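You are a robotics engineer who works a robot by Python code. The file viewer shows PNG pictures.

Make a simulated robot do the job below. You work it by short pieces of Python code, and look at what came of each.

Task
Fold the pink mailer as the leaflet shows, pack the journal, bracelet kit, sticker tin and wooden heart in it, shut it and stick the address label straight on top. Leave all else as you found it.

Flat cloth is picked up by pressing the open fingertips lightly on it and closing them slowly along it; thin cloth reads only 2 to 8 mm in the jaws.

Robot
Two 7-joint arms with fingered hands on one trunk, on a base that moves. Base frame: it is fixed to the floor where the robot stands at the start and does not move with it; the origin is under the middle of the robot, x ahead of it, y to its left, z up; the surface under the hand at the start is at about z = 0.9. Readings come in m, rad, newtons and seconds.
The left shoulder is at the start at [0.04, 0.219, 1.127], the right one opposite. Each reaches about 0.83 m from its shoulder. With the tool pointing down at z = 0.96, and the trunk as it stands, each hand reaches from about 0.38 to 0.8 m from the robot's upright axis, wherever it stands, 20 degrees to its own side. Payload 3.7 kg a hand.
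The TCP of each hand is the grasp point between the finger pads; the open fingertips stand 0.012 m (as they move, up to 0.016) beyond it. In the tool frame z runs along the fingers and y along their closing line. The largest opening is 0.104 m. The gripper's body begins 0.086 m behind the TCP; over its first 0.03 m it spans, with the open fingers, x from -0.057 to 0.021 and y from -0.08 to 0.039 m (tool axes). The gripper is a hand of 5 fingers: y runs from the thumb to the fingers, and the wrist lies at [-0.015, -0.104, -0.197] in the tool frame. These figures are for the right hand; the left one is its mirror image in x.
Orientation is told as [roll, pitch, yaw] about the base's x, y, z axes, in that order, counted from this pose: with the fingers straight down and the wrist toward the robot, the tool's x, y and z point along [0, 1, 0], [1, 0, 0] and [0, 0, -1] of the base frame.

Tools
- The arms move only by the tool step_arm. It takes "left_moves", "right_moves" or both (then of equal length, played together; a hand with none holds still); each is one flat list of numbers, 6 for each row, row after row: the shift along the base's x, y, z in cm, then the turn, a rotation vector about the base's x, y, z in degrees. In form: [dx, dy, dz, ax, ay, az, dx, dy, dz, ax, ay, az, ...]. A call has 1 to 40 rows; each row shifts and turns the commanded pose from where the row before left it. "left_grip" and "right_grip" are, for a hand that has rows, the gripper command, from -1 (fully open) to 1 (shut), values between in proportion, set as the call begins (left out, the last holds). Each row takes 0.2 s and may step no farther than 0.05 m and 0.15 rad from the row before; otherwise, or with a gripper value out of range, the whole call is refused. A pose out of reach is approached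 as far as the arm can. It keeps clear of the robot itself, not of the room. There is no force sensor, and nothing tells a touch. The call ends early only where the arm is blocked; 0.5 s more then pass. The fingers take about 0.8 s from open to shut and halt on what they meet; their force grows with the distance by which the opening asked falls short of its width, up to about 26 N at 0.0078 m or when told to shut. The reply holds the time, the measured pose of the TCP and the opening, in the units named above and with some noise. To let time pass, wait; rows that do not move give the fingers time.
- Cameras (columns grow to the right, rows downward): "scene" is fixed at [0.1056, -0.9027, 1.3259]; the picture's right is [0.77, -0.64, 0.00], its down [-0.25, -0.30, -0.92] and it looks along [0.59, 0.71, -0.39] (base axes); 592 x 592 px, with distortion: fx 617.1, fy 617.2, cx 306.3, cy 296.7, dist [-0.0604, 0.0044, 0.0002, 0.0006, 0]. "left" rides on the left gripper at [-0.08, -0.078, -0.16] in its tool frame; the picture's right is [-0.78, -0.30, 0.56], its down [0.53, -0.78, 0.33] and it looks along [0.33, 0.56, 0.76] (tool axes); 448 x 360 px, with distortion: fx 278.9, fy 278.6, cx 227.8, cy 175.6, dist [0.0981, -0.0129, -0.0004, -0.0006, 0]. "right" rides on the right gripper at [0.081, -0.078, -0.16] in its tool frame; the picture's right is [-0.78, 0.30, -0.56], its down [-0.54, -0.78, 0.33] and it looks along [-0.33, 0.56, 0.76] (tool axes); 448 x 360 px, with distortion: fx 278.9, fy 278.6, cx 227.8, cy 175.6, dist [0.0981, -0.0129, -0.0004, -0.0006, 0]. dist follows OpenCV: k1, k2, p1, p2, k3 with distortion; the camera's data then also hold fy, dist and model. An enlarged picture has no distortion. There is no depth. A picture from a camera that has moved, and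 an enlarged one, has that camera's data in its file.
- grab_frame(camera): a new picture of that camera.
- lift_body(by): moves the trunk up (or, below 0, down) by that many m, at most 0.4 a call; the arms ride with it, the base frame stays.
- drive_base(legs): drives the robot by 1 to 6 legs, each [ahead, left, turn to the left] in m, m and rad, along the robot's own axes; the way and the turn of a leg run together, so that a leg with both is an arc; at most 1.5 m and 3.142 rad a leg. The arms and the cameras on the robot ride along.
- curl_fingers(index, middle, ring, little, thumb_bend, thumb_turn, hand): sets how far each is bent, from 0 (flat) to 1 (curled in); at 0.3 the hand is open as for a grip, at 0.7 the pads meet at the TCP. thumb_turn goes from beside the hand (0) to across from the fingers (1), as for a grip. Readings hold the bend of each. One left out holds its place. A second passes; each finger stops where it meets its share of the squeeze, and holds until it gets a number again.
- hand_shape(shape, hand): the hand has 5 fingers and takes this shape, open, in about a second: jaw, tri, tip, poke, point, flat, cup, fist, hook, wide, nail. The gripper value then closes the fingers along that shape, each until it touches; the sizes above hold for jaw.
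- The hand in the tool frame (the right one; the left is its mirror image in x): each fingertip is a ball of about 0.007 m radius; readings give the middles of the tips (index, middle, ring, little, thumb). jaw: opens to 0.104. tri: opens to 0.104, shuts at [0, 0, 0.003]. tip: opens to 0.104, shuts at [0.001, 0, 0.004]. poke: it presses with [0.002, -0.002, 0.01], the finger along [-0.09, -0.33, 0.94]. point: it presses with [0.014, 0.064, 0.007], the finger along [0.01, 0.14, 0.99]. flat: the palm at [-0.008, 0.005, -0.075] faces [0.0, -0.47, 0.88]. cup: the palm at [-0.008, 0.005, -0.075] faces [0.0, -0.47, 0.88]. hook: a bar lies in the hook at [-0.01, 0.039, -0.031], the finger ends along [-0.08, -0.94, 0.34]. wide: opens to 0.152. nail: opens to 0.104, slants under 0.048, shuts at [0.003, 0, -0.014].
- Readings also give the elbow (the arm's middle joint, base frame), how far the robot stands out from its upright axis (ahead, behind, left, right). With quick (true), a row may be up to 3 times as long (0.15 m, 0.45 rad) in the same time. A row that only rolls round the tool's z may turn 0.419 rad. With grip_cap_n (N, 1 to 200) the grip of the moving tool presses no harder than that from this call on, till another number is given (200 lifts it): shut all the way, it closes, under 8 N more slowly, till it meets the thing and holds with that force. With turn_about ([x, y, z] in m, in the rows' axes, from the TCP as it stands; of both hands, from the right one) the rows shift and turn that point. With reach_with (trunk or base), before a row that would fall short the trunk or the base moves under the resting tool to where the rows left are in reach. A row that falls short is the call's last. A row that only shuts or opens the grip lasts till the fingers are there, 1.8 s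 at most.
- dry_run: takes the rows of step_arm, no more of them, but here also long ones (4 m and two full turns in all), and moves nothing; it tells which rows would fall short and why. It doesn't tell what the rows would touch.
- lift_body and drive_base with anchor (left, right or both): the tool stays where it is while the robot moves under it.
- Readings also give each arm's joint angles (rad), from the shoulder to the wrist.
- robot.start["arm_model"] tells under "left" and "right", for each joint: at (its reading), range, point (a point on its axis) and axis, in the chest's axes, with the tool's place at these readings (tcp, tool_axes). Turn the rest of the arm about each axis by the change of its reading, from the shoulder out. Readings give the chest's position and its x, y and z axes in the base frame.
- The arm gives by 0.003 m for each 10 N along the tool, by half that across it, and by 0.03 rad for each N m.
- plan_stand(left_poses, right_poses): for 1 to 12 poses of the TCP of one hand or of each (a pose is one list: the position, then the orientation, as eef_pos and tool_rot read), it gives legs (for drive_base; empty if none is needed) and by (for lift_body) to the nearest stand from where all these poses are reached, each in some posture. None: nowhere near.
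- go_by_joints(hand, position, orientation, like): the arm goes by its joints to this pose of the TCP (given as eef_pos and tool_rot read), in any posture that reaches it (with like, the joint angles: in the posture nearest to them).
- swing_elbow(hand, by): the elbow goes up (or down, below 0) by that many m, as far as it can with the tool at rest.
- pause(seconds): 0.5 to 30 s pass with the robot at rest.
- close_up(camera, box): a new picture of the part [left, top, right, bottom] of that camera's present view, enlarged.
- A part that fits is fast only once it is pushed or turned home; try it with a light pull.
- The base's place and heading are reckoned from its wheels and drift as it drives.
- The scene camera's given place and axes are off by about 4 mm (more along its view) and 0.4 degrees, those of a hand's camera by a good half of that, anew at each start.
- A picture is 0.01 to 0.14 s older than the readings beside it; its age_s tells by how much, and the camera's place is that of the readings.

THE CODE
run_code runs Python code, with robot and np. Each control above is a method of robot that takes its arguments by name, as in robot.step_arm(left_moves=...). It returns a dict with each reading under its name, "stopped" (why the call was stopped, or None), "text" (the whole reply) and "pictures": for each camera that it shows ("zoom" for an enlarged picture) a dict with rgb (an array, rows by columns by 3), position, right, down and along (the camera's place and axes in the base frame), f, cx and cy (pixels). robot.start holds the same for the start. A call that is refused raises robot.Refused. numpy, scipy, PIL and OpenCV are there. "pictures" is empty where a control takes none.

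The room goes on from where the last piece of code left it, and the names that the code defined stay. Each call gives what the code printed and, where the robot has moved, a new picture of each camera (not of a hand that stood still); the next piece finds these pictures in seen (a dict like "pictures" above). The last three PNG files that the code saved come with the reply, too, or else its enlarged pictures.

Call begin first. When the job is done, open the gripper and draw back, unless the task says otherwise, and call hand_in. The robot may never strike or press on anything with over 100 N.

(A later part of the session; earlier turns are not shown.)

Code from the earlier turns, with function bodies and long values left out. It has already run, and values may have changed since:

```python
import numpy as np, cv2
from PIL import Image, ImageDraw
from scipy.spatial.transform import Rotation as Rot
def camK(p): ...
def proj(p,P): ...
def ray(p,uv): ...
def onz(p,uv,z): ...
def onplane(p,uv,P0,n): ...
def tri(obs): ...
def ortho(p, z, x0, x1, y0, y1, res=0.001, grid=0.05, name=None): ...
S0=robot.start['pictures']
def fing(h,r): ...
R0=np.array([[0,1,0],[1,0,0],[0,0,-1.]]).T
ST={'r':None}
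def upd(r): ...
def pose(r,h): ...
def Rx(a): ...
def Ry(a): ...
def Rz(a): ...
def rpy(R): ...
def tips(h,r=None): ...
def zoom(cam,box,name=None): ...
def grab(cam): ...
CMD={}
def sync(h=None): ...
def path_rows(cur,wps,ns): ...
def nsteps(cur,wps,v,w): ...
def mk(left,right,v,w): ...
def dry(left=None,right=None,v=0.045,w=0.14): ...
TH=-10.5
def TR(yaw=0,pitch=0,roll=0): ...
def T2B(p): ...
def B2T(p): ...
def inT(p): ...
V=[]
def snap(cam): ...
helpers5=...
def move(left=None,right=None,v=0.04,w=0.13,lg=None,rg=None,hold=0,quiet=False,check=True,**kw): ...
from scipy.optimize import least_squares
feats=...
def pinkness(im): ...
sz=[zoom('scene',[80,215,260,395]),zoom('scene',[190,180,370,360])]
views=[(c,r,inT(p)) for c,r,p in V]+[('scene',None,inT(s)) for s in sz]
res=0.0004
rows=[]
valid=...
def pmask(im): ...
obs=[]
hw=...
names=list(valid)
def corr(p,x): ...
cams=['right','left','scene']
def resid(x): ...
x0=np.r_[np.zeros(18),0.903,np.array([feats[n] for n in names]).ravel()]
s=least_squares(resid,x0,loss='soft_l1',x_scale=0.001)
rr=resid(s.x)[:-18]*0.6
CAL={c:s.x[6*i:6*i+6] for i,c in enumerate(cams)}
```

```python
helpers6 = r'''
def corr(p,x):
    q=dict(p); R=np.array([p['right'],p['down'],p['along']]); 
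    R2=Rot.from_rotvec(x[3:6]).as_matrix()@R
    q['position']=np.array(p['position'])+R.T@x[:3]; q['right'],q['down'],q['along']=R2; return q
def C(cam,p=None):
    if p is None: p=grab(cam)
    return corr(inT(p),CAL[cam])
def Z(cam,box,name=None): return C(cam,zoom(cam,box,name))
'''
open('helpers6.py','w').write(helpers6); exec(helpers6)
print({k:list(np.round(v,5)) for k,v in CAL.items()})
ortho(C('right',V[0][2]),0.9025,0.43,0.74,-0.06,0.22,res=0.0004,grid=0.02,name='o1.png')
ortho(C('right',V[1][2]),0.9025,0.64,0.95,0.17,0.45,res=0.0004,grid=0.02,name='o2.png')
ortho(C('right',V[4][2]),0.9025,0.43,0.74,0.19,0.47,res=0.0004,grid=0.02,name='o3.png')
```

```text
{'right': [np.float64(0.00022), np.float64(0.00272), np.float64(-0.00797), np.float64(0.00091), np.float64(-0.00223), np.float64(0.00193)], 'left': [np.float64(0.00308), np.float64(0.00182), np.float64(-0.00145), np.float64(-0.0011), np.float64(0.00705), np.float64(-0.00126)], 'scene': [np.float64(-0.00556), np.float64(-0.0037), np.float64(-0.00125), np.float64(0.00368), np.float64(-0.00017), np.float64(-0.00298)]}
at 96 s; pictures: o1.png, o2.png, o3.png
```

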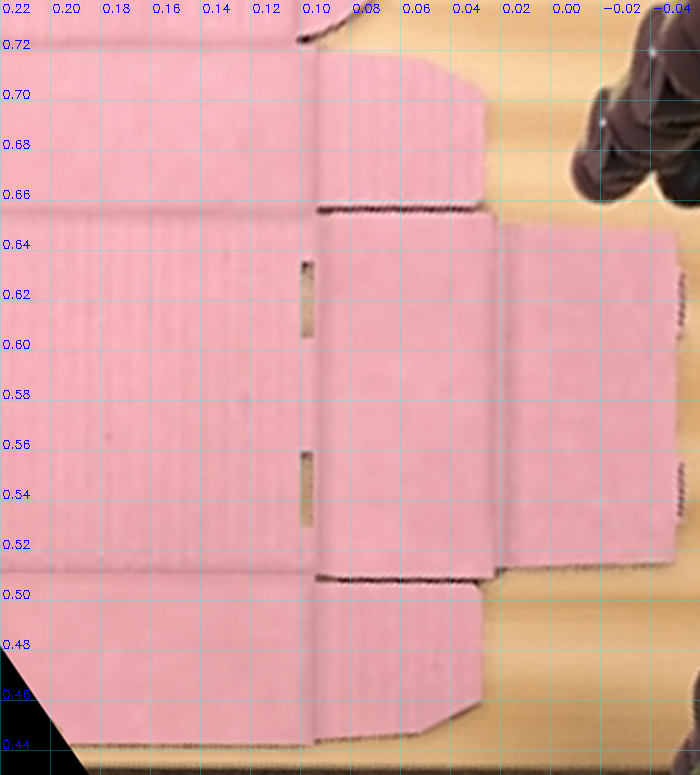

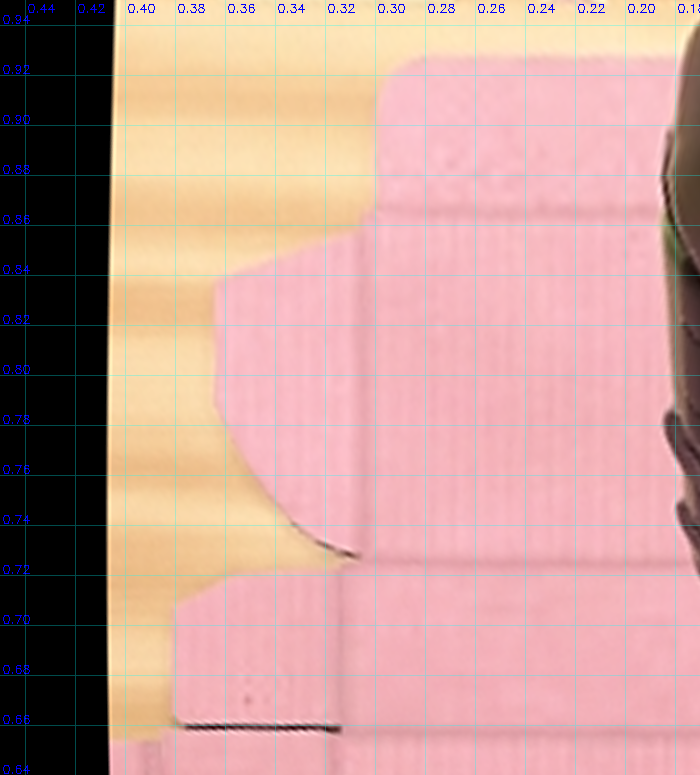

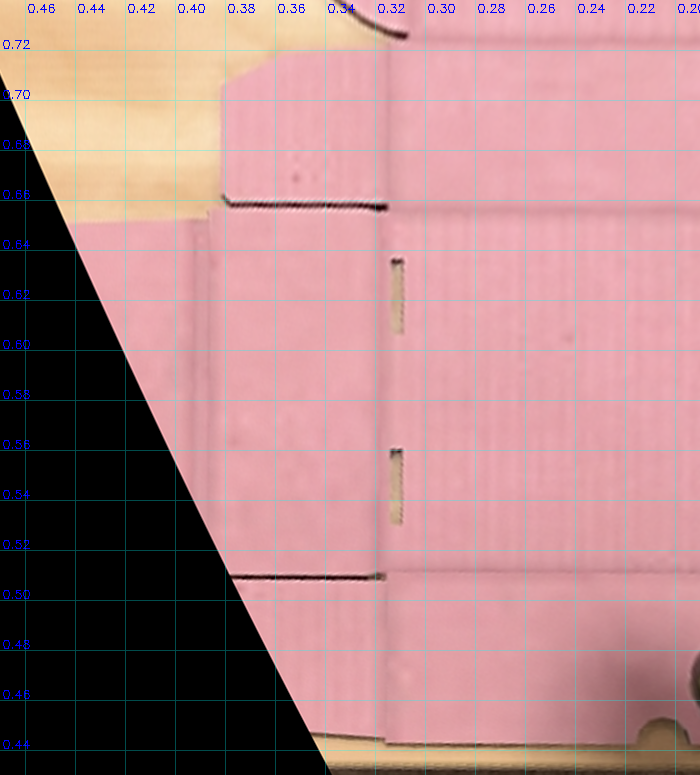

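```python
helpers7 = r'''
def poseT(h,r=None):
    p,R=pose(r or ST['r'],h); return B2T(p),Rz(-TH)@R
def tipsT(h,r=None): return B2T(tips(h,r))
def zoomat(cam,P,half,name=None,base=None):
    b=base if base is not None else (C('scene',S0['scene']) if cam=='scene' else C(cam))
    uv=proj(b,P)[0]; d=np.linalg.norm(np.array(P)-b['position']); hp=half/d*b['f']
    Hh,Ww=b['rgb'].shape[:2]; hx=hp*Ww/Hh
    x0=np.clip(uv[0]-hx,0,max(0,Ww-2*hx)); y0=np.clip(uv[1]-hp,0,max(0,Hh-2*hp))
    return Z(cam,[x0,y0,min(Ww,x0+2*hx),min(Hh,y0+2*hp)],name)
def rect(p,O,ex,ey,a0,a1,b0,b1,res=0.0005,grid=0.02,name=None,marks=None):
    A,B=np.meshgrid(np.arange(a0,a1,res),np.arange(b0,b1,res))
    P=np.array(O)+A.reshape(-1,1)*np.array(ex)+B.reshape(-1,1)*np.array(ey)
    uv=proj(p,P).reshape(A.shape+(2,)).astype(np.float32)
    im=np.ascontiguousarray(cv2.remap(p['rgb'],uv[...,0],uv[...,1],cv2.INTER_CUBIC))
    im=(255*(im/255.)**0.6).astype(np.uint8); ov=im.copy()
    for g in np.arange(np.ceil(a0/grid)*grid,a1,grid):
        c=int(round((g-a0)/res)); cv2.line(ov,(c,0),(c,im.shape[0]),(0,255,255),1)
        for I in (im,ov): cv2.putText(I,'%d'%round(g*1000),(c+2,12),0,0.35,(0,0,255),1)
    for g in np.arange(np.ceil(b0/grid)*grid,b1,grid):
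        r=int(round((g-b0)/res)); cv2.line(ov,(0,r),(im.shape[1],r),(0,255,255),1)
        for I in (im,ov): cv2.putText(I,'%d'%round(g*1000),(2,r-2),0,0.35,(0,0,255),1)
    im=cv2.addWeighted(ov,0.3,im,0.7,0)
    for m in (marks or []): cv2.circle(im,(int(round((m[0]-a0)/res)),int(round((m[1]-b0)/res))),int(0.007/res),(255,0,0),1)
    if name: Image.fromarray(im).save(name)
    return im
'''
open('helpers7.py','w').write(helpers7); exec(helpers7)
dry(right=(T2B([0.5,-0.2,1.13]),TR(-10,0)))
move(right=(T2B([0.52,-0.18,1.13]),TR(-10,0)))
def side(h='right'):
    r=upd(robot.pause(seconds=2.0)); p,R=poseT(h)
    z=zoomat('scene',p+R@np.array([0,0,-0.05]),0.125)
    ft=np.array(r[h+'_fingertips']); print(r[h+'_shape'],r[h+'_grip_width'],r[h+'_bend'],ft.tolist())
    return rect(z,p,R[:,1],R[:,2],-0.11,0.125,-0.15,0.03,marks=[ft[0,1:],ft[4,1:]])
ims=[side()]
robot.step_arm(right_moves=[0]*6*5,right_grip=1); ims.append(side())
robot.step_arm(right_moves=[0]*6*5,right_grip=-1)
for s in ['point','poke','flat','hook']:
    robot.hand_shape(shape=s,hand='right'); ims.append(side())
for i in range(3): Image.fromarray(np.hstack(ims[2*i:2*i+2])).save('o%d.png'%(i+1))
```

```text
every row is in reach
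right fingertips at the last pose, as now bent (base frame): [[0.513, -0.302, 1.128], [0.507, -0.318, 1.127], [0.502, -0.334, 1.131], [0.493, -0.347, 1.149], [0.4, -0.267, 1.129]]
right err mm [-0.1  0.6 -0.3] deg [ 0.1 -0.3  0.3] q [2.255, 1.204, -1.759, 1.731, 1.473, -1.473, 0.674]
jaw 0.0994 [0.3, 0.3, 0.3, 0.32, 0.33, 0.97] [[0.0062, 0.0594, 0.0036], [-0.0105, 0.0589, 0.0039], [-0.0279, 0.0591, 0.0002], [-0.0429, 0.0558, -0.0181], [-0.0001, -0.0594, 0.0026]]
jaw 0.0 [0.7, 0.72, 0.71, 0.45, 0.74, 1.0] [[0.0062, 0.0039, 0.0047], [-0.009, 0.0012, 0.0029], [-0.0272, 0.0039, -0.0002], [-0.0426, 0.0386, -0.0119], [-0.0003, -0.0008, 0.0018]]
point 0.096 [0.29, 1.0, 1.0, 1.0, 0.98, 0.87] [[0.0143, 0.0626, -0.0004], [-0.0099, -0.0069, -0.0581], [-0.0249, -0.0103, -0.063], [-0.0369, -0.0108, -0.0669], [0.017, 0.031, -0.0266]]
poke 0.0 [0.71, 0.93, 0.95, 0.96, 1.0, 1.0] [[0.0021, 0.0006, 0.0029], [-0.0091, -0.0045, -0.0472], [-0.0248, -0.007, -0.0546], [-0.0374, -0.0082, -0.0608], [0.0064, -0.0036, -0.0409]]
flat 0.0 [0.01, 0.0, 0.01, 0.01, 0.7, 0.0] [[0.0114, 0.0934, -0.0208], [-0.0105, 0.1057, -0.0201], [-0.0323, 0.0954, -0.0203], [-0.0549, 0.0751, -0.0358], [0.0402, 0.0556, -0.0468]]
hook 0.0396 [0.6, 0.53, 0.58, 0.68, 0.76, 0.13] [[0.0083, 0.0334, -0.0169], [-0.0102, 0.0376, -0.0096], [-0.0275, 0.0305, -0.0157], [-0.0458, 0.0209, -0.0303], [0.0492, 0.0481, -0.0424]]
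at 125 s; pictures: scene, right, o1.png, o2.png, o3.png
```

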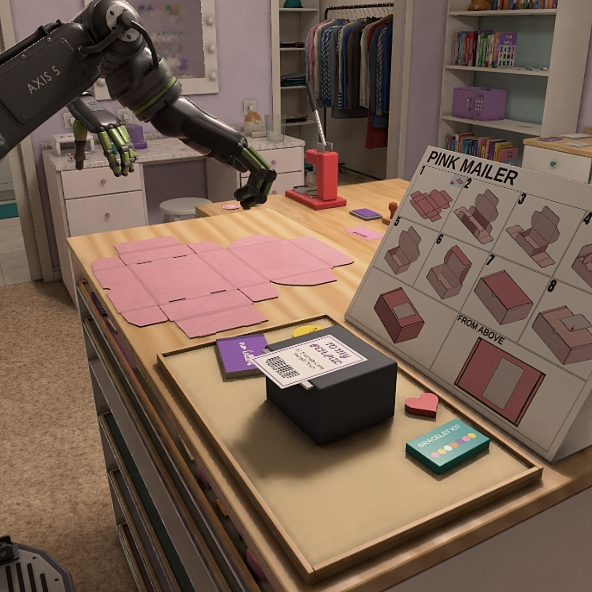

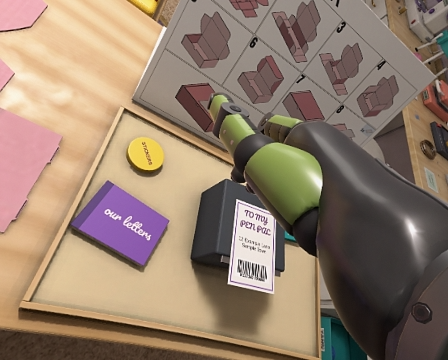

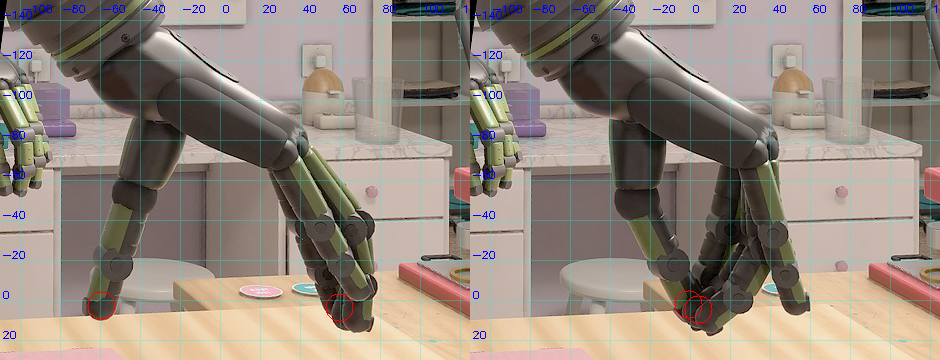

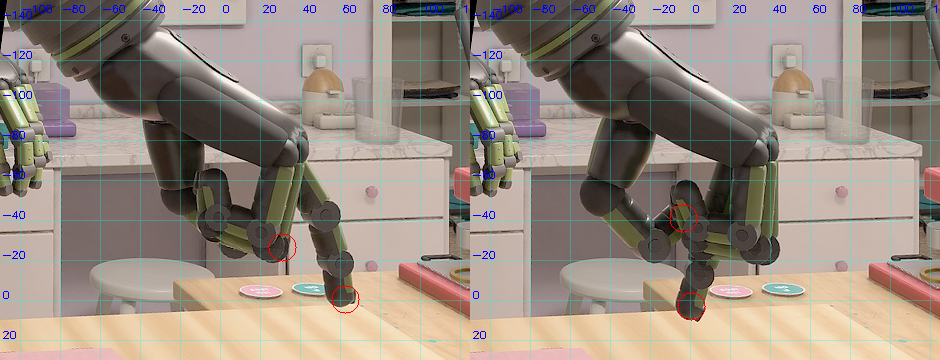

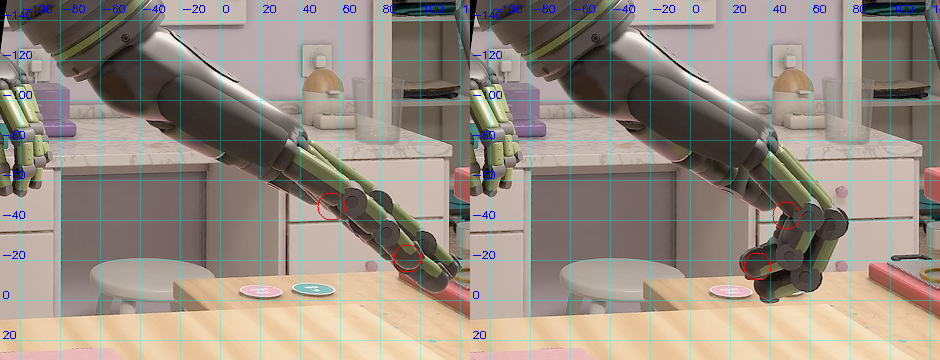

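```python
helpers8 = r'''
ZB=0.9015   # mid-plane of the floor panel
def panels(s):
    # each panel: origin on its hinge, e (outward), t (along hinge), n (inner face normal)
    Rb=Rz(s.get('yaw',0))@Ry(s.get('pitch',0))@Rx(s.get('roll',0)); O=np.array([s['u'],s['v'],s.get('z',ZB)])
    a,b,c=Rb.T; F={}; P={}
    def fold(name,O,e,t,n,ang,poly):
        A=np.radians(ang); e2=e*np.cos(A)+n*np.sin(A); n2=n*np.cos(A)-e*np.sin(A)
        F[name]=(O,e2,t,n2); P[name]=np.array([O+e2*x+t*y for x,y in poly]); return O,e2,t,n2
    def rc(L,w): return [(0,-w),(L,-w),(L,w),(0,w)]
    F['base']=(O,a,b,c); P['base']=np.array([O+a*x+b*y for x,y in [(-.072,-.1135),(.072,-.1135),(.072,.1135),(-.072,.1135)]])
    for nm,sg,L in (('F',-1,.069),('B',1,.068)):
        o,e,t,n=fold(nm,O+a*sg*.072,a*sg,b,c,s.get(nm,0),rc(L,.111))
        for sd,k in (('L',1),('R',-1)):
            fold('e'+nm+sd,o+t*k*.111,t*k,e,n,s.get('e'+nm+sd,0),[(0,.003),(.063,.004),(.067,.007),(.067,.051),(.042,.064),(0,.067)])
    o,e,t,n=F['B']; o,e,t,n=fold('lid',o+e*.068,e,t,n,s.get('lid',0),rc(.1415,.1015))
    fold('tuck',o+e*.1415,e,t,n,s.get('tuck',0),[(0,-.095),(.045,-.095),(.057,-.089),(.062,-.075),(.062,.075),(.057,.089),(.045,.095),(0,.095)])
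    for sd,k in (('L',1),('R',-1)):
        fold('w'+sd,o+t*k*.1015,t*k,e,n,s.get('w'+sd,0),[(0,.002),(.014,.006),(.03,.018),(.046,.038),(.059,.063),(.059,.112),(0,.134)])
        o2,e2,t2,n2=fold('s'+sd,O+b*k*.1135,b*k,a,c,s.get('s'+sd,0),rc(.069,.073))
        o2,e2,t2,n2=fold('m'+sd,o2+e2*.069,e2,t2,n2,s.get('i'+sd,0)/2,rc(.006,.07))
        fold('i'+sd,o2+e2*.006,e2,t2,n2,s.get('i'+sd,0)/2,[(0,-.069),(.067,-.066),(.067,-.05),(.07,-.049),(.07,-.027),(.067,-.026),(.067,.026),(.07,.027),(.07,.049),(.067,.05),(.067,.066),(0,.069)])
    return P,F
def overlay(p,s,name=None,scale=1,pts=None,only=None):
    im=np.ascontiguousarray(cv2.resize(p['rgb'],None,fx=scale,fy=scale,interpolation=cv2.INTER_CUBIC))
    P,F=panels(s)
    for n,poly in P.items():
        if only and n not in only: continue
        q=np.vstack([poly,poly[:1]]); q=np.vstack([np.linspace(q[i],q[i+1],6) for i in range(len(poly))])
        uv=(proj(p,q)+0.5)*scale-0.5
        if (uv<-5000).any(): continue
        cv2.polylines(im,[np.round(uv*8).astype(np.int32)],False,(0,255,255),1,cv2.LINE_AA,3)
    if pts is not None:
        for uv in (proj(p,pts)+0.5)*scale-0.5: cv2.circle(im,(int(uv[0]),int(uv[1])),3,(255,255,0),1)
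    if name: Image.fromarray(im).save(name)
    return im
def O(yaw=0,pitch=0,roll=0): return Rz(yaw)@Ry(pitch)@Rx(roll)@R0     # orientation in table frame
def at(P,R,pt=(0,0,0)):   # hand point pt (tool frame) at table point P
    return (T2B(np.array(P,float)-R@np.array(pt,float)),Rz(TH)@R)
def cur(h,pt=(0,0,0)):
    p,R=CMD[h]; R=Rz(-TH)@R; return B2T(p)+R@np.array(pt,float),R
def rel(h,d):
    p,R=CMD[h]; return (p+T2B(d),R)
def shape(h,s,wait=1.5):
    upd(robot.hand_shape(shape=s,hand=h)); r=upd(robot.pause(seconds=wait)); print(h,s,r[h+'_bend'],r[h+'_fingertips']); return r
def curl(h,wait=1.5,**k):
    upd(robot.curl_fingers(hand=h,**k)); r=upd(robot.pause(seconds=wait)); print(h,r[h+'_bend'],r[h+'_fingertips']); return r
'''
open('helpers8.py','w').write(helpers8); exec(helpers8)
BX=dict(u=0.5835,v=0.205,yaw=-0.45)
overlay(Z('scene',[80,150,370,440]),BX,'o1.png')
shape('right','flat')
MT=np.array([-0.0105,0.1057,-0.0201])
dry(left=[at([0.62,0.23,1.0],O(-90)),at([0.625,0.23,0.912],O(-90)),at([0.585,0.23,0.912],O(-90))])
dry(right=[at([0.45,0.0,1.05],O(55,-5),MT),at([0.37,0.13,0.98],O(55,-5),MT),at([0.37,0.13,0.86],O(55,-5),MT),at([0.415,0.15,0.86],O(55,-5),MT),at([0.5,0.15,0.96],O(55,-5),MT)])
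```

```text
right flat [0.0, 0.0, 0.0, 0.0, 0.7, 0.0] [[0.0123, 0.0952, -0.0251], [-0.011, 0.1062, -0.0192], [-0.0326, 0.0976, -0.0245], [-0.0549, 0.076, -0.0366], [0.0397, 0.0553, -0.0475]]
every row is in reach
left fingertips at the last pose, as now bent (base frame): [[0.601, 0.061, 0.909], [0.618, 0.057, 0.908], [0.634, 0.053, 0.912], [0.65, 0.053, 0.931], [0.629, 0.175, 0.911]]
right hand would fall short: row 12, 13 (row 12: joint 4 at its end (1 is at the shoulder); short by 0.026 m and 0.0 rad; another posture of the arm reaches the last pose; with reach_with the robot looks for a place from which the rows are in reach)
right fingertips at the last pose, as now bent (base frame): [[0.497, 0.066, 0.965], [0.52, 0.057, 0.96], [0.53, 0.036, 0.965], [0.529, 0.004, 0.975], [0.446, 0.058, 0.984]]
at 128 s; pictures: scene, right, o1.png
```

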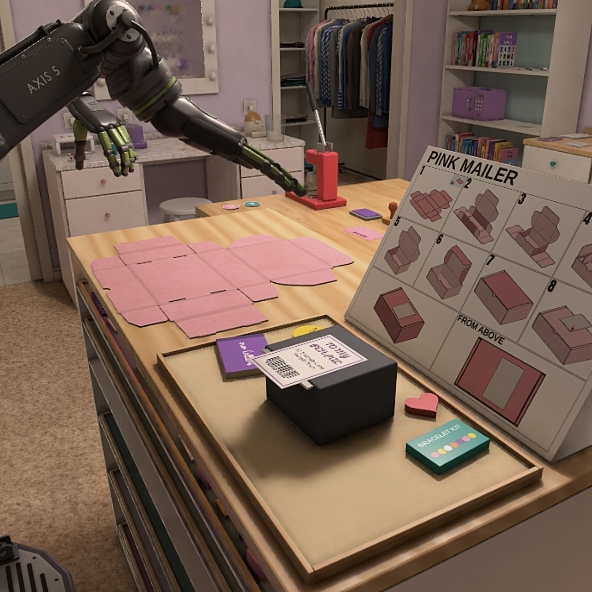

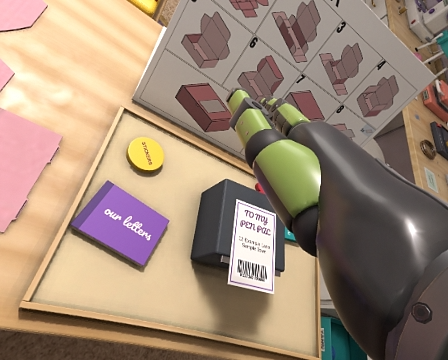

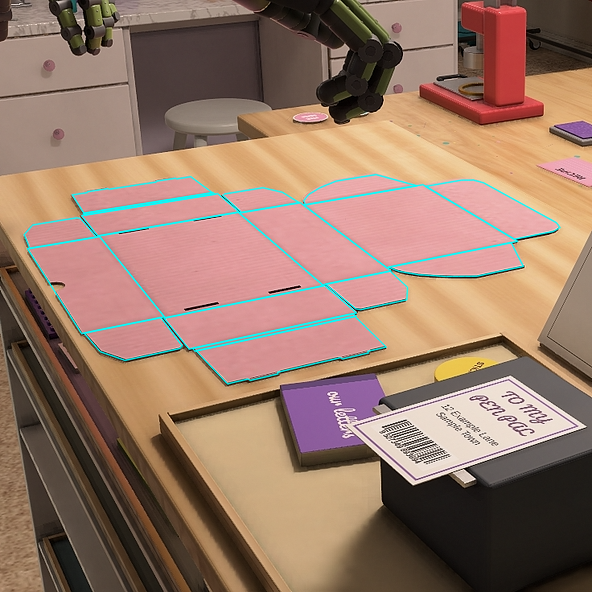

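```python
r=upd(robot.lift_body(by=0.05)); sync()
move(left=[at([0.62,0.23,1.0],O(-90)),at([0.625,0.22,0.925],O(-90))])
for z in [0.918,0.915,0.913,0.911]:
    r=move(left=at([0.625,0.22,z],O(-90)),hold=1)
    print(z,np.round(tipsT('left')[:,2],4),r['left_bend'])
```

```text
left err mm [ 2.   0.5 -1.1] deg [-0.1  0.1  0.1] q [1.447, 0.22, -1.504, 0.812, 2.03, -1.18, -1.114]
left err mm [ 1.3  0.3 -0.3] deg [-0.1  0.1  0. ] q [1.436, 0.22, -1.503, 0.812, 2.025, -1.173, -1.119]
0.918 [0.9153 0.9147 0.9178 0.937  0.9159] [0.3, 0.3, 0.3, 0.3, 0.3, 0.97]
left err mm [0.5 2.  0.3] deg [-0.1  0.1  0.1] q [1.431, 0.222, -1.503, 0.81, 2.023, -1.171, -1.122]
0.915 [0.9129 0.9123 0.9154 0.9346 0.9135] [0.3, 0.3, 0.3, 0.3, 0.3, 0.97]
left err mm [1.1 1.2 1.4] deg [-0.3 -0.1 -0.1] q [1.428, 0.222, -1.501, 0.812, 2.023, -1.168, -1.124]
0.913 [0.9122 0.9117 0.9148 0.934  0.9123] [0.3, 0.3, 0.3, 0.3, 0.3, 0.97]
left err mm [0.5 1.2 2.8] deg [-0.6 -0.1  0.1] q [1.424, 0.222, -1.497, 0.81, 2.023, -1.164, -1.127]
0.911 [0.9119 0.9104 0.9145 0.9337 0.9115] [0.3, 0.31, 0.3, 0.3, 0.3, 0.97]
at 134 s; pictures: scene, right, left
```

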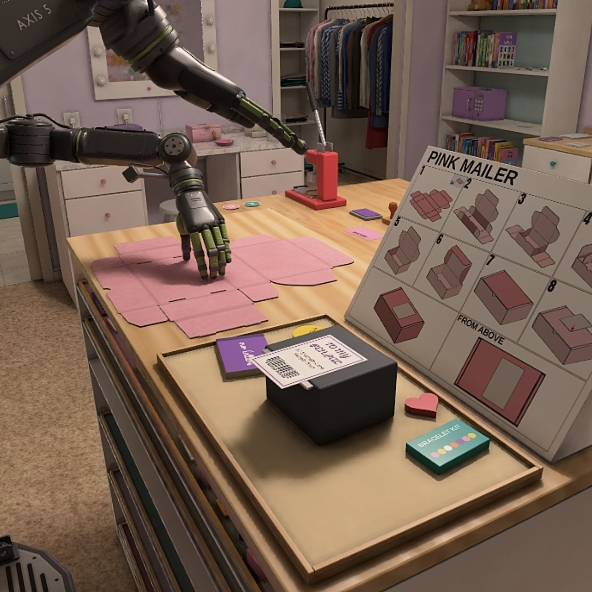

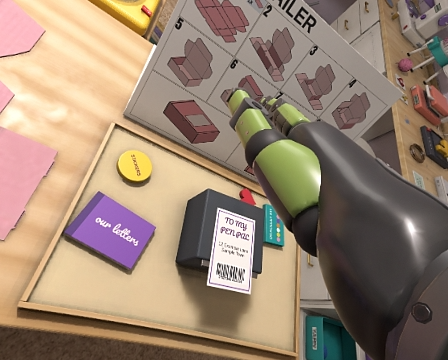

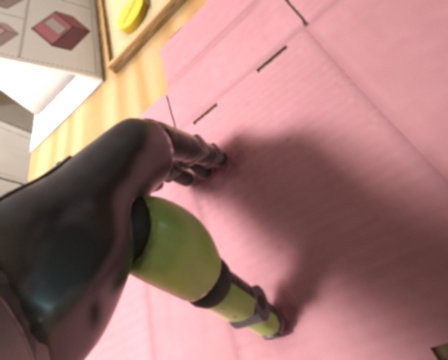

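```python
r=move(left=at([0.58,0.22,0.912],O(-90)),v=0.005,hold=2)
print(np.round(tipsT('left'),4),r['left_bend'])
BX=dict(u=0.5385,v=0.205,yaw=-0.45)
overlay(Z('scene',[50,160,350,420]),BX,'o1.png')
dry(right=[at([0.45,0.0,1.05],O(60,-5),MT),at([0.365,0.11,0.98],O(60,-5),MT),at([0.365,0.11,0.865],O(60,-5),MT),at([0.412,0.15,0.865],O(60,-5),MT),at([0.5,0.15,0.96],O(60,-5),MT)])
```

```text
left err mm [ 1.4 -0.5  2.4] deg [-0.6 -0.3  0.3] q [1.415, 0.372, -1.52, 1.157, 1.951, -1.063, -0.934]
[[0.5764 0.1615 0.9125]
 [0.5928 0.1598 0.9109]
 [0.6091 0.1596 0.9152]
 [0.6245 0.1625 0.9344]
 [0.5805 0.2783 0.9121]] [0.3, 0.3, 0.3, 0.3, 0.3, 0.97]
right hand would fall short: row 13 (row 13: joint 4 at its end (1 is at the shoulder); short by 0.039 m and 0.0 rad; another posture of the arm reaches the last pose; with reach_with the robot looks for a place from which the rows are in reach)
right fingertips at the last pose, as now bent (base frame): [[0.496, 0.063, 0.965], [0.521, 0.056, 0.96], [0.532, 0.035, 0.965], [0.534, 0.004, 0.975], [0.447, 0.051, 0.984]]
at 137 s; pictures: scene, left, o1.png
```

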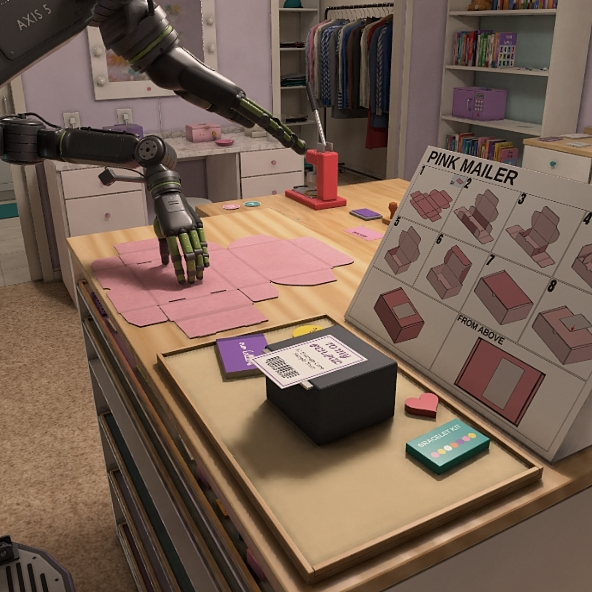

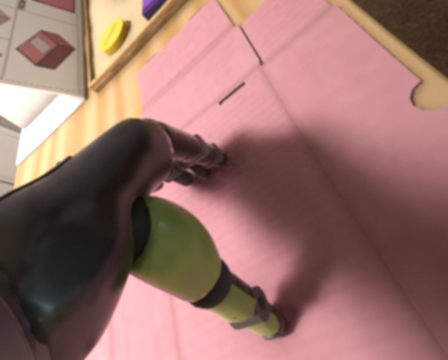

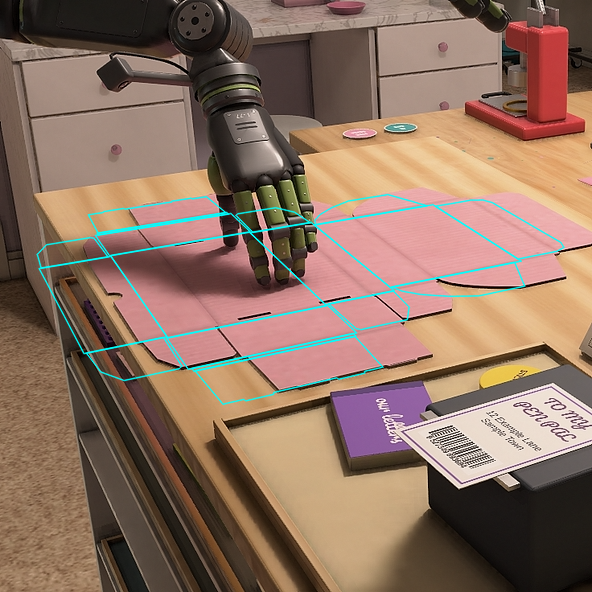

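```python
BX=dict(u=0.5835,v=0.205,yaw=-0.45)
move(left=at([0.58,0.22,0.935],O(-90)))
move(left=at([0.61,0.27,0.935],O(-90)),lg=-0.2,hold=3)
move(left=at([0.61,0.27,0.912],O(-90)),v=0.008,hold=1); print(np.round(tipsT('left'),4))
shape('right','nail',2)
r=move(right=at([0.5,-0.05,1.05],O(10)),rg=0.1,hold=5)
print(r['right_fingertips'])
r=curl('right',index=1.0,wait=2)
TT=np.array(r['right_fingertips'][4])
move(right=[at([0.425,0.135,0.98],O(10),TT),at([0.425,0.135,0.925],O(10),TT)])
print(np.round(tipsT('right'),4))
overlay(zoomat('scene',[0.46,0.135,0.94],0.1),BX,'o1.png',pts=tipsT('right'))
```

```text
left err mm [ 0.7 -1.  -0.1] deg [-0.2 -0.   0.2] q [1.464, 0.377, -1.538, 1.176, 1.977, -1.082, -0.908]
left err mm [0.8 0.4 0.6] deg [-0.1 -0.   0.1] q [1.447, 0.396, -1.48, 1.011, 2.012, -1.194, -1.079]
left err mm [-1.2 -1.6  2.6] deg [-0.2 -0.   0.1] q [1.407, 0.386, -1.475, 0.99, 1.997, -1.171, -1.105]
[[0.603  0.2309 0.9103]
 [0.6193 0.23   0.9105]
 [0.636  0.2291 0.9142]
 [0.6521 0.2276 0.9272]
 [0.6083 0.3074 0.9113]]
right nail [0.31, 0.93, 0.95, 0.96, 0.34, 0.97] [[0.0005, 0.0589, 0.0013], [-0.0089, -0.0027, -0.0477], [-0.0247, -0.0076, -0.0554], [-0.0364, -0.0081, -0.061], [0.0003, -0.0602, 0.0011]]
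right err mm [-0.4 -0.7 -0.8] deg [-0.4 -0.  -0.2] q [2.0, 1.178, -1.833, 2.11, 1.311, -1.147, 0.834]
[[0.001, 0.031, -0.0135], [-0.0089, -0.0027, -0.0477], [-0.0251, -0.0069, -0.0551], [-0.0368, -0.0076, -0.062], [0.0015, -0.0312, -0.0138]]
right [1.0, 0.93, 0.95, 0.96, 0.39, 1.0] [[0.0051, -0.006, -0.0578], [-0.0089, -0.0027, -0.0477], [-0.0251, -0.0069, -0.0551], [-0.0368, -0.0076, -0.062], [0.0015, -0.0312, -0.0138]]
right err mm [-0.1  2.6  1.4] deg [-0.4  0.2 -0.1] q [1.695, 0.564, -1.962, 2.197, 0.78, -1.253, 1.681]
[[0.4492 0.146  0.9704]
 [0.4548 0.1327 0.9604]
 [0.4535 0.116  0.9679]
 [0.4548 0.1045 0.9749]
 [0.4249 0.1378 0.9265]]
at 152 s; pictures: scene, right, left, o1.png
```

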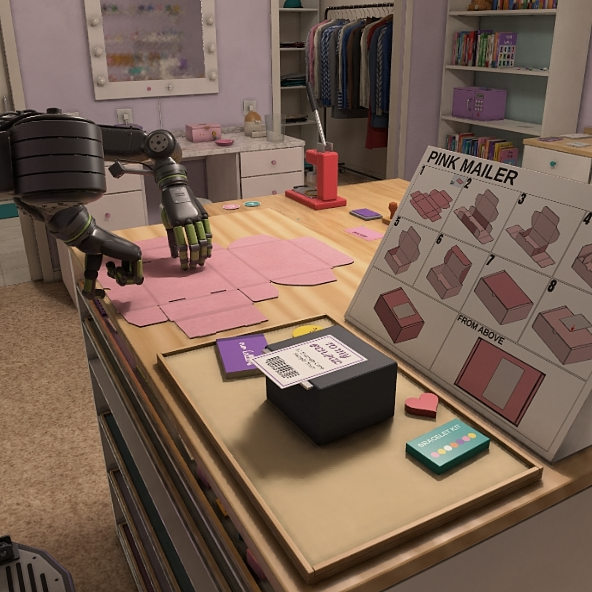

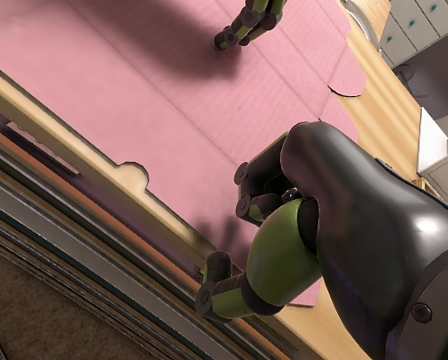

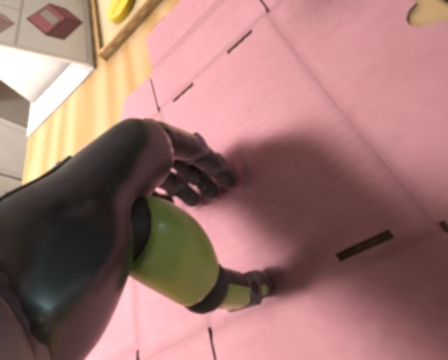

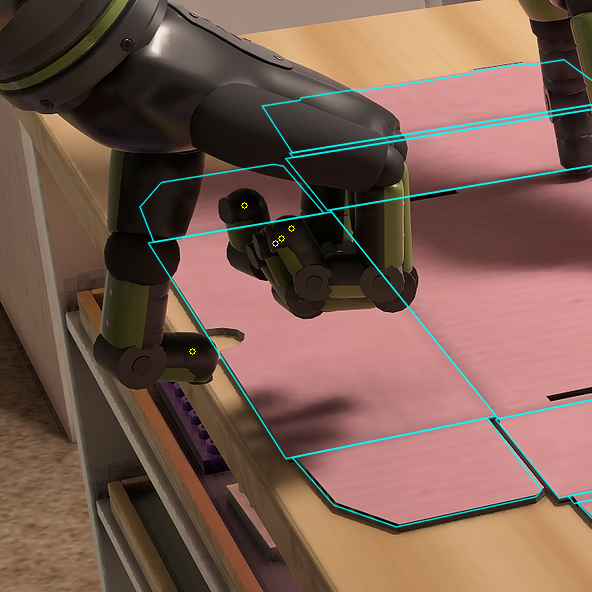

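```python
def st(h): 
    r=ST['r']; print('   tips',np.round(tipsT(h)[[0,4]],4).tolist(),r[h+'_bend'])
Rr=O(10)
move(right=at([0.432,0.135,0.914],Rr,TT),v=0.01,hold=1); st('right')
for z in [0.910,0.908,0.9065]:
    move(right=at([0.432,0.135,z],Rr,TT),hold=1); st('right')
overlay(zoomat('scene',[0.44,0.135,0.91],0.045),BX,'o1.png',pts=tipsT('right'),only=['base'])
for u in [0.435,0.438]:
    move(right=at([u,0.135,0.907],Rr,TT),hold=1); st('right')
overlay(zoomat('scene',[0.44,0.135,0.91],0.045),BX,'o2.png',pts=tipsT('right'),only=['base'])
```

```text
right err mm [0.5 1.  0.8] deg [-0.4  0.2 -0. ] q [1.667, 0.559, -1.972, 2.161, 0.754, -1.23, 1.67]
   tips [[0.4568, 0.1443, 0.9588], [0.4325, 0.1361, 0.9149]] [1.0, 0.93, 0.95, 0.96, 0.39, 1.0]
right err mm [1.1 0.7 1.5] deg [-0.4  0.2 -0.1] q [1.655, 0.559, -1.976, 2.159, 0.74, -1.23, 1.676]
   tips [[0.4575, 0.1441, 0.9555], [0.4332, 0.1359, 0.9116]] [1.0, 0.93, 0.95, 0.96, 0.39, 1.0]
right err mm [-0.8  0.4  1.3] deg [-0.4  0.2 -0. ] q [1.651, 0.557, -1.977, 2.155, 0.733, -1.229, 1.677]
   tips [[0.4555, 0.1438, 0.9533], [0.4312, 0.1355, 0.9094]] [1.0, 0.93, 0.95, 0.96, 0.39, 1.0]
right err mm [1.  1.4 1.6] deg [-0.4  0.2 -0.1] q [1.648, 0.557, -1.979, 2.155, 0.731, -1.229, 1.677]
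   tips [[0.4574, 0.1448, 0.9521], [0.4331, 0.1365, 0.9082]] [1.0, 0.93, 0.95, 0.96, 0.39, 1.0]
right err mm [-0.3  0.8  0.9] deg [-0.4  0.2 -0.1] q [1.648, 0.555, -1.977, 2.145, 0.735, -1.223, 1.67]
   tips [[0.4591, 0.1441, 0.9519], [0.4347, 0.1359, 0.908]] [1.0, 0.93, 0.95, 0.96, 0.39, 1.0]
right err mm [-0.2  2.4  1.2] deg [-0.4  0.2 -0. ] q [1.648, 0.555, -1.976, 2.136, 0.738, -1.216, 1.662]
   tips [[0.4622, 0.1457, 0.9522], [0.4379, 0.1375, 0.9083]] [1.0, 0.93, 0.95, 0.96, 0.39, 1.0]
at 157 s; pictures: scene, right, o1.png, o2.png
```

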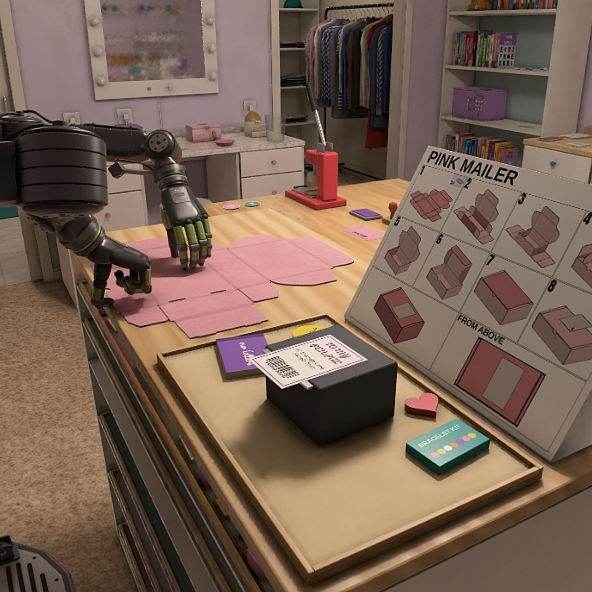

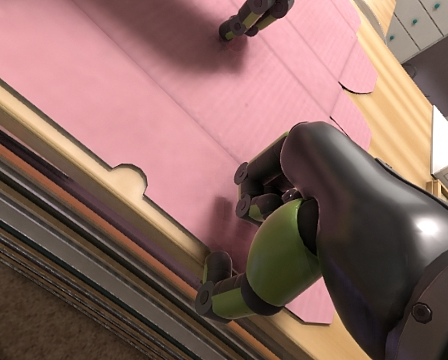

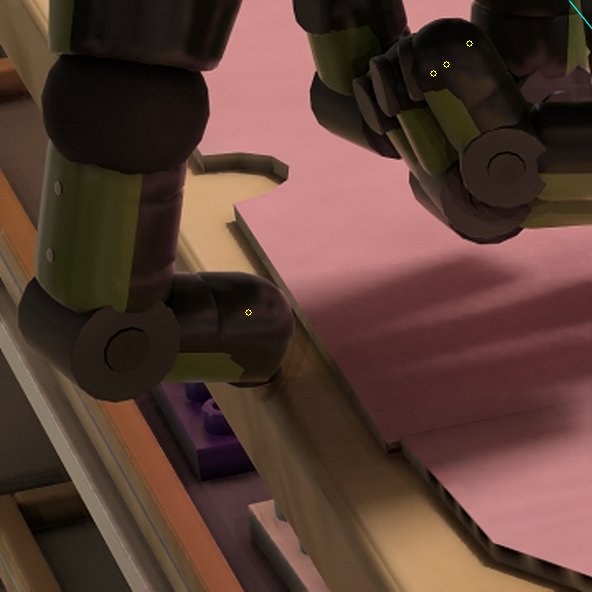

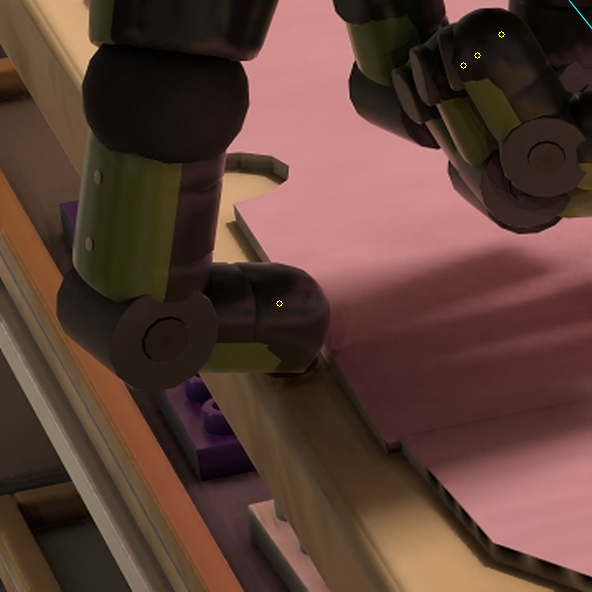

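```python
for P in [[0.440,0.135,0.906],[0.442,0.135,0.906]]:
    move(right=at(P,Rr,TT),hold=1); st('right')
zoomat('scene',[0.44,0.135,0.91],0.045,'o1.png')
move(right=at([0.443,0.135,0.916],Rr,TT),v=0.002,hold=1); st('right')
zoomat('scene',[0.44,0.135,0.91],0.045,'o2.png')
```

```text
right err mm [-1.5  1.3  2.8] deg [-0.4  0.2 -0. ] q [1.646, 0.553, -1.974, 2.129, 0.74, -1.213, 1.656]
   tips [[0.4629, 0.1446, 0.9528], [0.4381, 0.1362, 0.9088]] [1.0, 0.93, 0.95, 0.96, 0.39, 1.0]
right err mm [-1.1  0.5  2.3] deg [-0.5  0.3 -0. ] q [1.648, 0.553, -1.972, 2.122, 0.747, -1.208, 1.649]
   tips [[0.4654, 0.1439, 0.9523], [0.4405, 0.1354, 0.9084]] [1.0, 0.93, 0.95, 0.96, 0.38, 1.0]
right err mm [0.6 0.9 1.3] deg [-0.4  0.  -0.2] q [1.663, 0.555, -1.972, 2.124, 0.759, -1.208, 1.648]
   tips [[0.4678, 0.1443, 0.9613], [0.4434, 0.1364, 0.9174]] [1.0, 0.93, 0.95, 0.96, 0.39, 1.0]
at 160 s; pictures: scene, right, o1.png, o2.png
```

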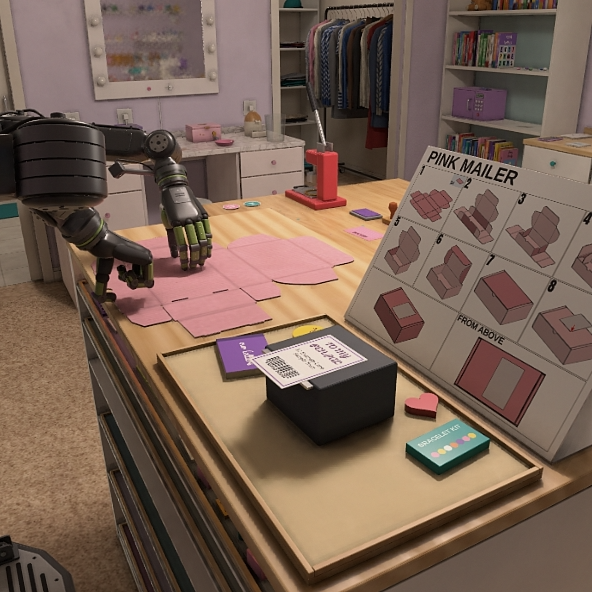

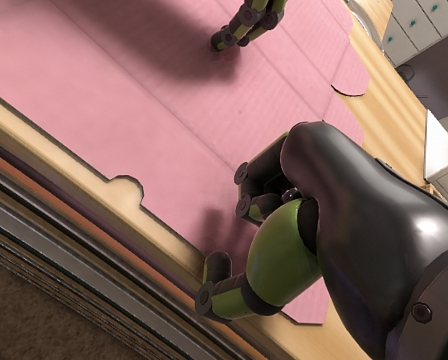

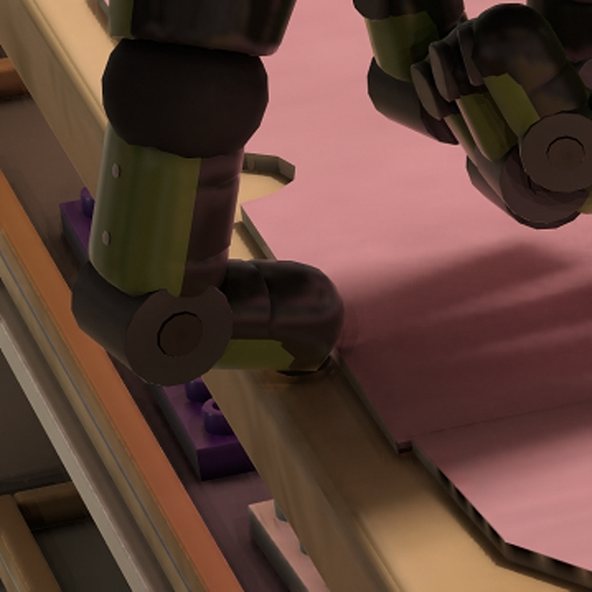

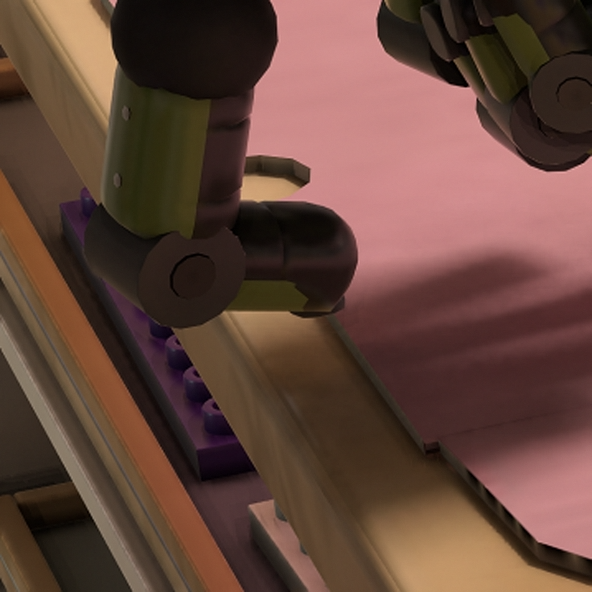

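```python
helpers9 = r'''
from scipy.optimize import minimize, least_squares
def masks(p):
    im=cv2.GaussianBlur(p['rgb'],(0,0),0.7).astype(np.float32); r,g,b=im[...,0]+1,im[...,1],im[...,2]
    pink=((b-g)/r>-0.035)&((r-g)/r>0.14)&(r>70)&((b-g)/r<0.2)
    wood=((g-b)/r>0.10)&(r>g)&(r>70)
    return pink,wood
def sil(p,s,only=None):
    m=np.zeros(p['rgb'].shape[:2],np.uint8); P,F=panels(s)
    for n,poly in P.items():
        if only and n not in only: continue
        q=np.vstack([poly,poly[:1]]); q=np.vstack([np.linspace(q[i],q[i+1],4) for i in range(len(poly))])+F[n][3]*0.001
        uv=proj(p,q); uv=uv[uv[:,0]>-5000]
        if len(uv)>2: cv2.fillPoly(m,[np.round(uv*16).astype(np.int32)],255,cv2.LINE_AA,4)
    return m.astype(np.float32)/255
def fit(ps,s,keys,rounds=2):
    sc=np.array([0.005 if k in ('u','v','z') else (2.0 if k in('yaw','pitch','roll') else 6.0) for k in keys])
    M=[masks(p) for p in ps]
    for it in range(rounds):
        reg=[cv2.dilate((sil(p,s)>0).astype(np.uint8),np.ones((41,41),np.uint8))>0 for p in ps]
        Wt=[(w.astype(np.float32)-pk.astype(np.float32))*rg for (pk,w),rg in zip(M,reg)]
        x0=np.array([s.get(k,0) for k in keys],float)
        def cost(x):
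            t=dict(s); t.update(zip(keys,x0+x*sc)); return sum(float((sil(p,t)*w).sum()) for p,w in zip(ps,Wt))
        n=len(keys)
        o=minimize(cost,np.zeros(n),method='Nelder-Mead',options=dict(initial_simplex=np.vstack([np.zeros(n),np.eye(n)]),xatol=0.03,fatol=2,maxfev=120*n))
        s=dict(s); s.update({k:round(float(v),4 if k in('u','v','z') else 1) for k,v in zip(keys,x0+o.x*sc)})
    print({k:s[k] for k in keys}); return s
'''
open('helpers9.py','w').write(helpers9); exec(helpers9)
move(right=at([0.43,0.135,0.99],Rr,TT),left=at([0.61,0.27,0.99],O(-90)))
move(right=at([0.6,-0.02,1.02],O(10)),left=at([0.6,0.43,1.02],O(-10)),lg=-1)
shape('right','jaw',2); r=move(right=rel('right',[0,0,0]),rg=-1,hold=3)
ps=[Z('scene',[70,150,370,450]),C('right'),C('left')]
BX=fit(ps,BX,['u','v','yaw'])
overlay(ps[0],BX,'o1.png'); overlay(ps[1],BX,'o2.png',2)
```

```text
left err mm [-0.3  1.3  0.7] deg [-0.2 -0.   0.1] q [1.536, 0.407, -1.47, 1.035, 2.039, -1.257, -1.019]
right err mm [-0.8  0.4  1.1] deg [-0.4  0.  -0.1] q [1.82, 0.592, -1.866, 2.215, 0.977, -1.286, 1.592]
left err mm [-0.5 -0.5  0.2] deg [-0.1 -0.1 -0.1] q [1.824, 0.908, -1.77, 1.73, 1.297, -1.038, 0.75]
right err mm [-0.1  0.6  1.1] deg [-0.4  0.  -0.1] q [1.887, 0.885, -1.855, 1.726, 1.319, -1.011, 0.777]
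right jaw [0.3, 0.3, 0.3, 0.3, 0.3, 0.97] [[0.0058, 0.0574, 0.0026], [-0.0102, 0.0592, 0.0042], [-0.0292, 0.0606, 0.0014], [-0.0433, 0.0573, -0.0193], [0.0003, -0.0589, 0.002]]
right err mm [1.2 1.7 0.7] deg [-0.4  0.  -0.2] q [1.885, 0.881, -1.854, 1.723, 1.319, -1.009, 0.775]
{'u': 0.5847, 'v': 0.2037, 'yaw': 1.1}
at 169 s; pictures: scene, right, left, o1.png, o2.png
```

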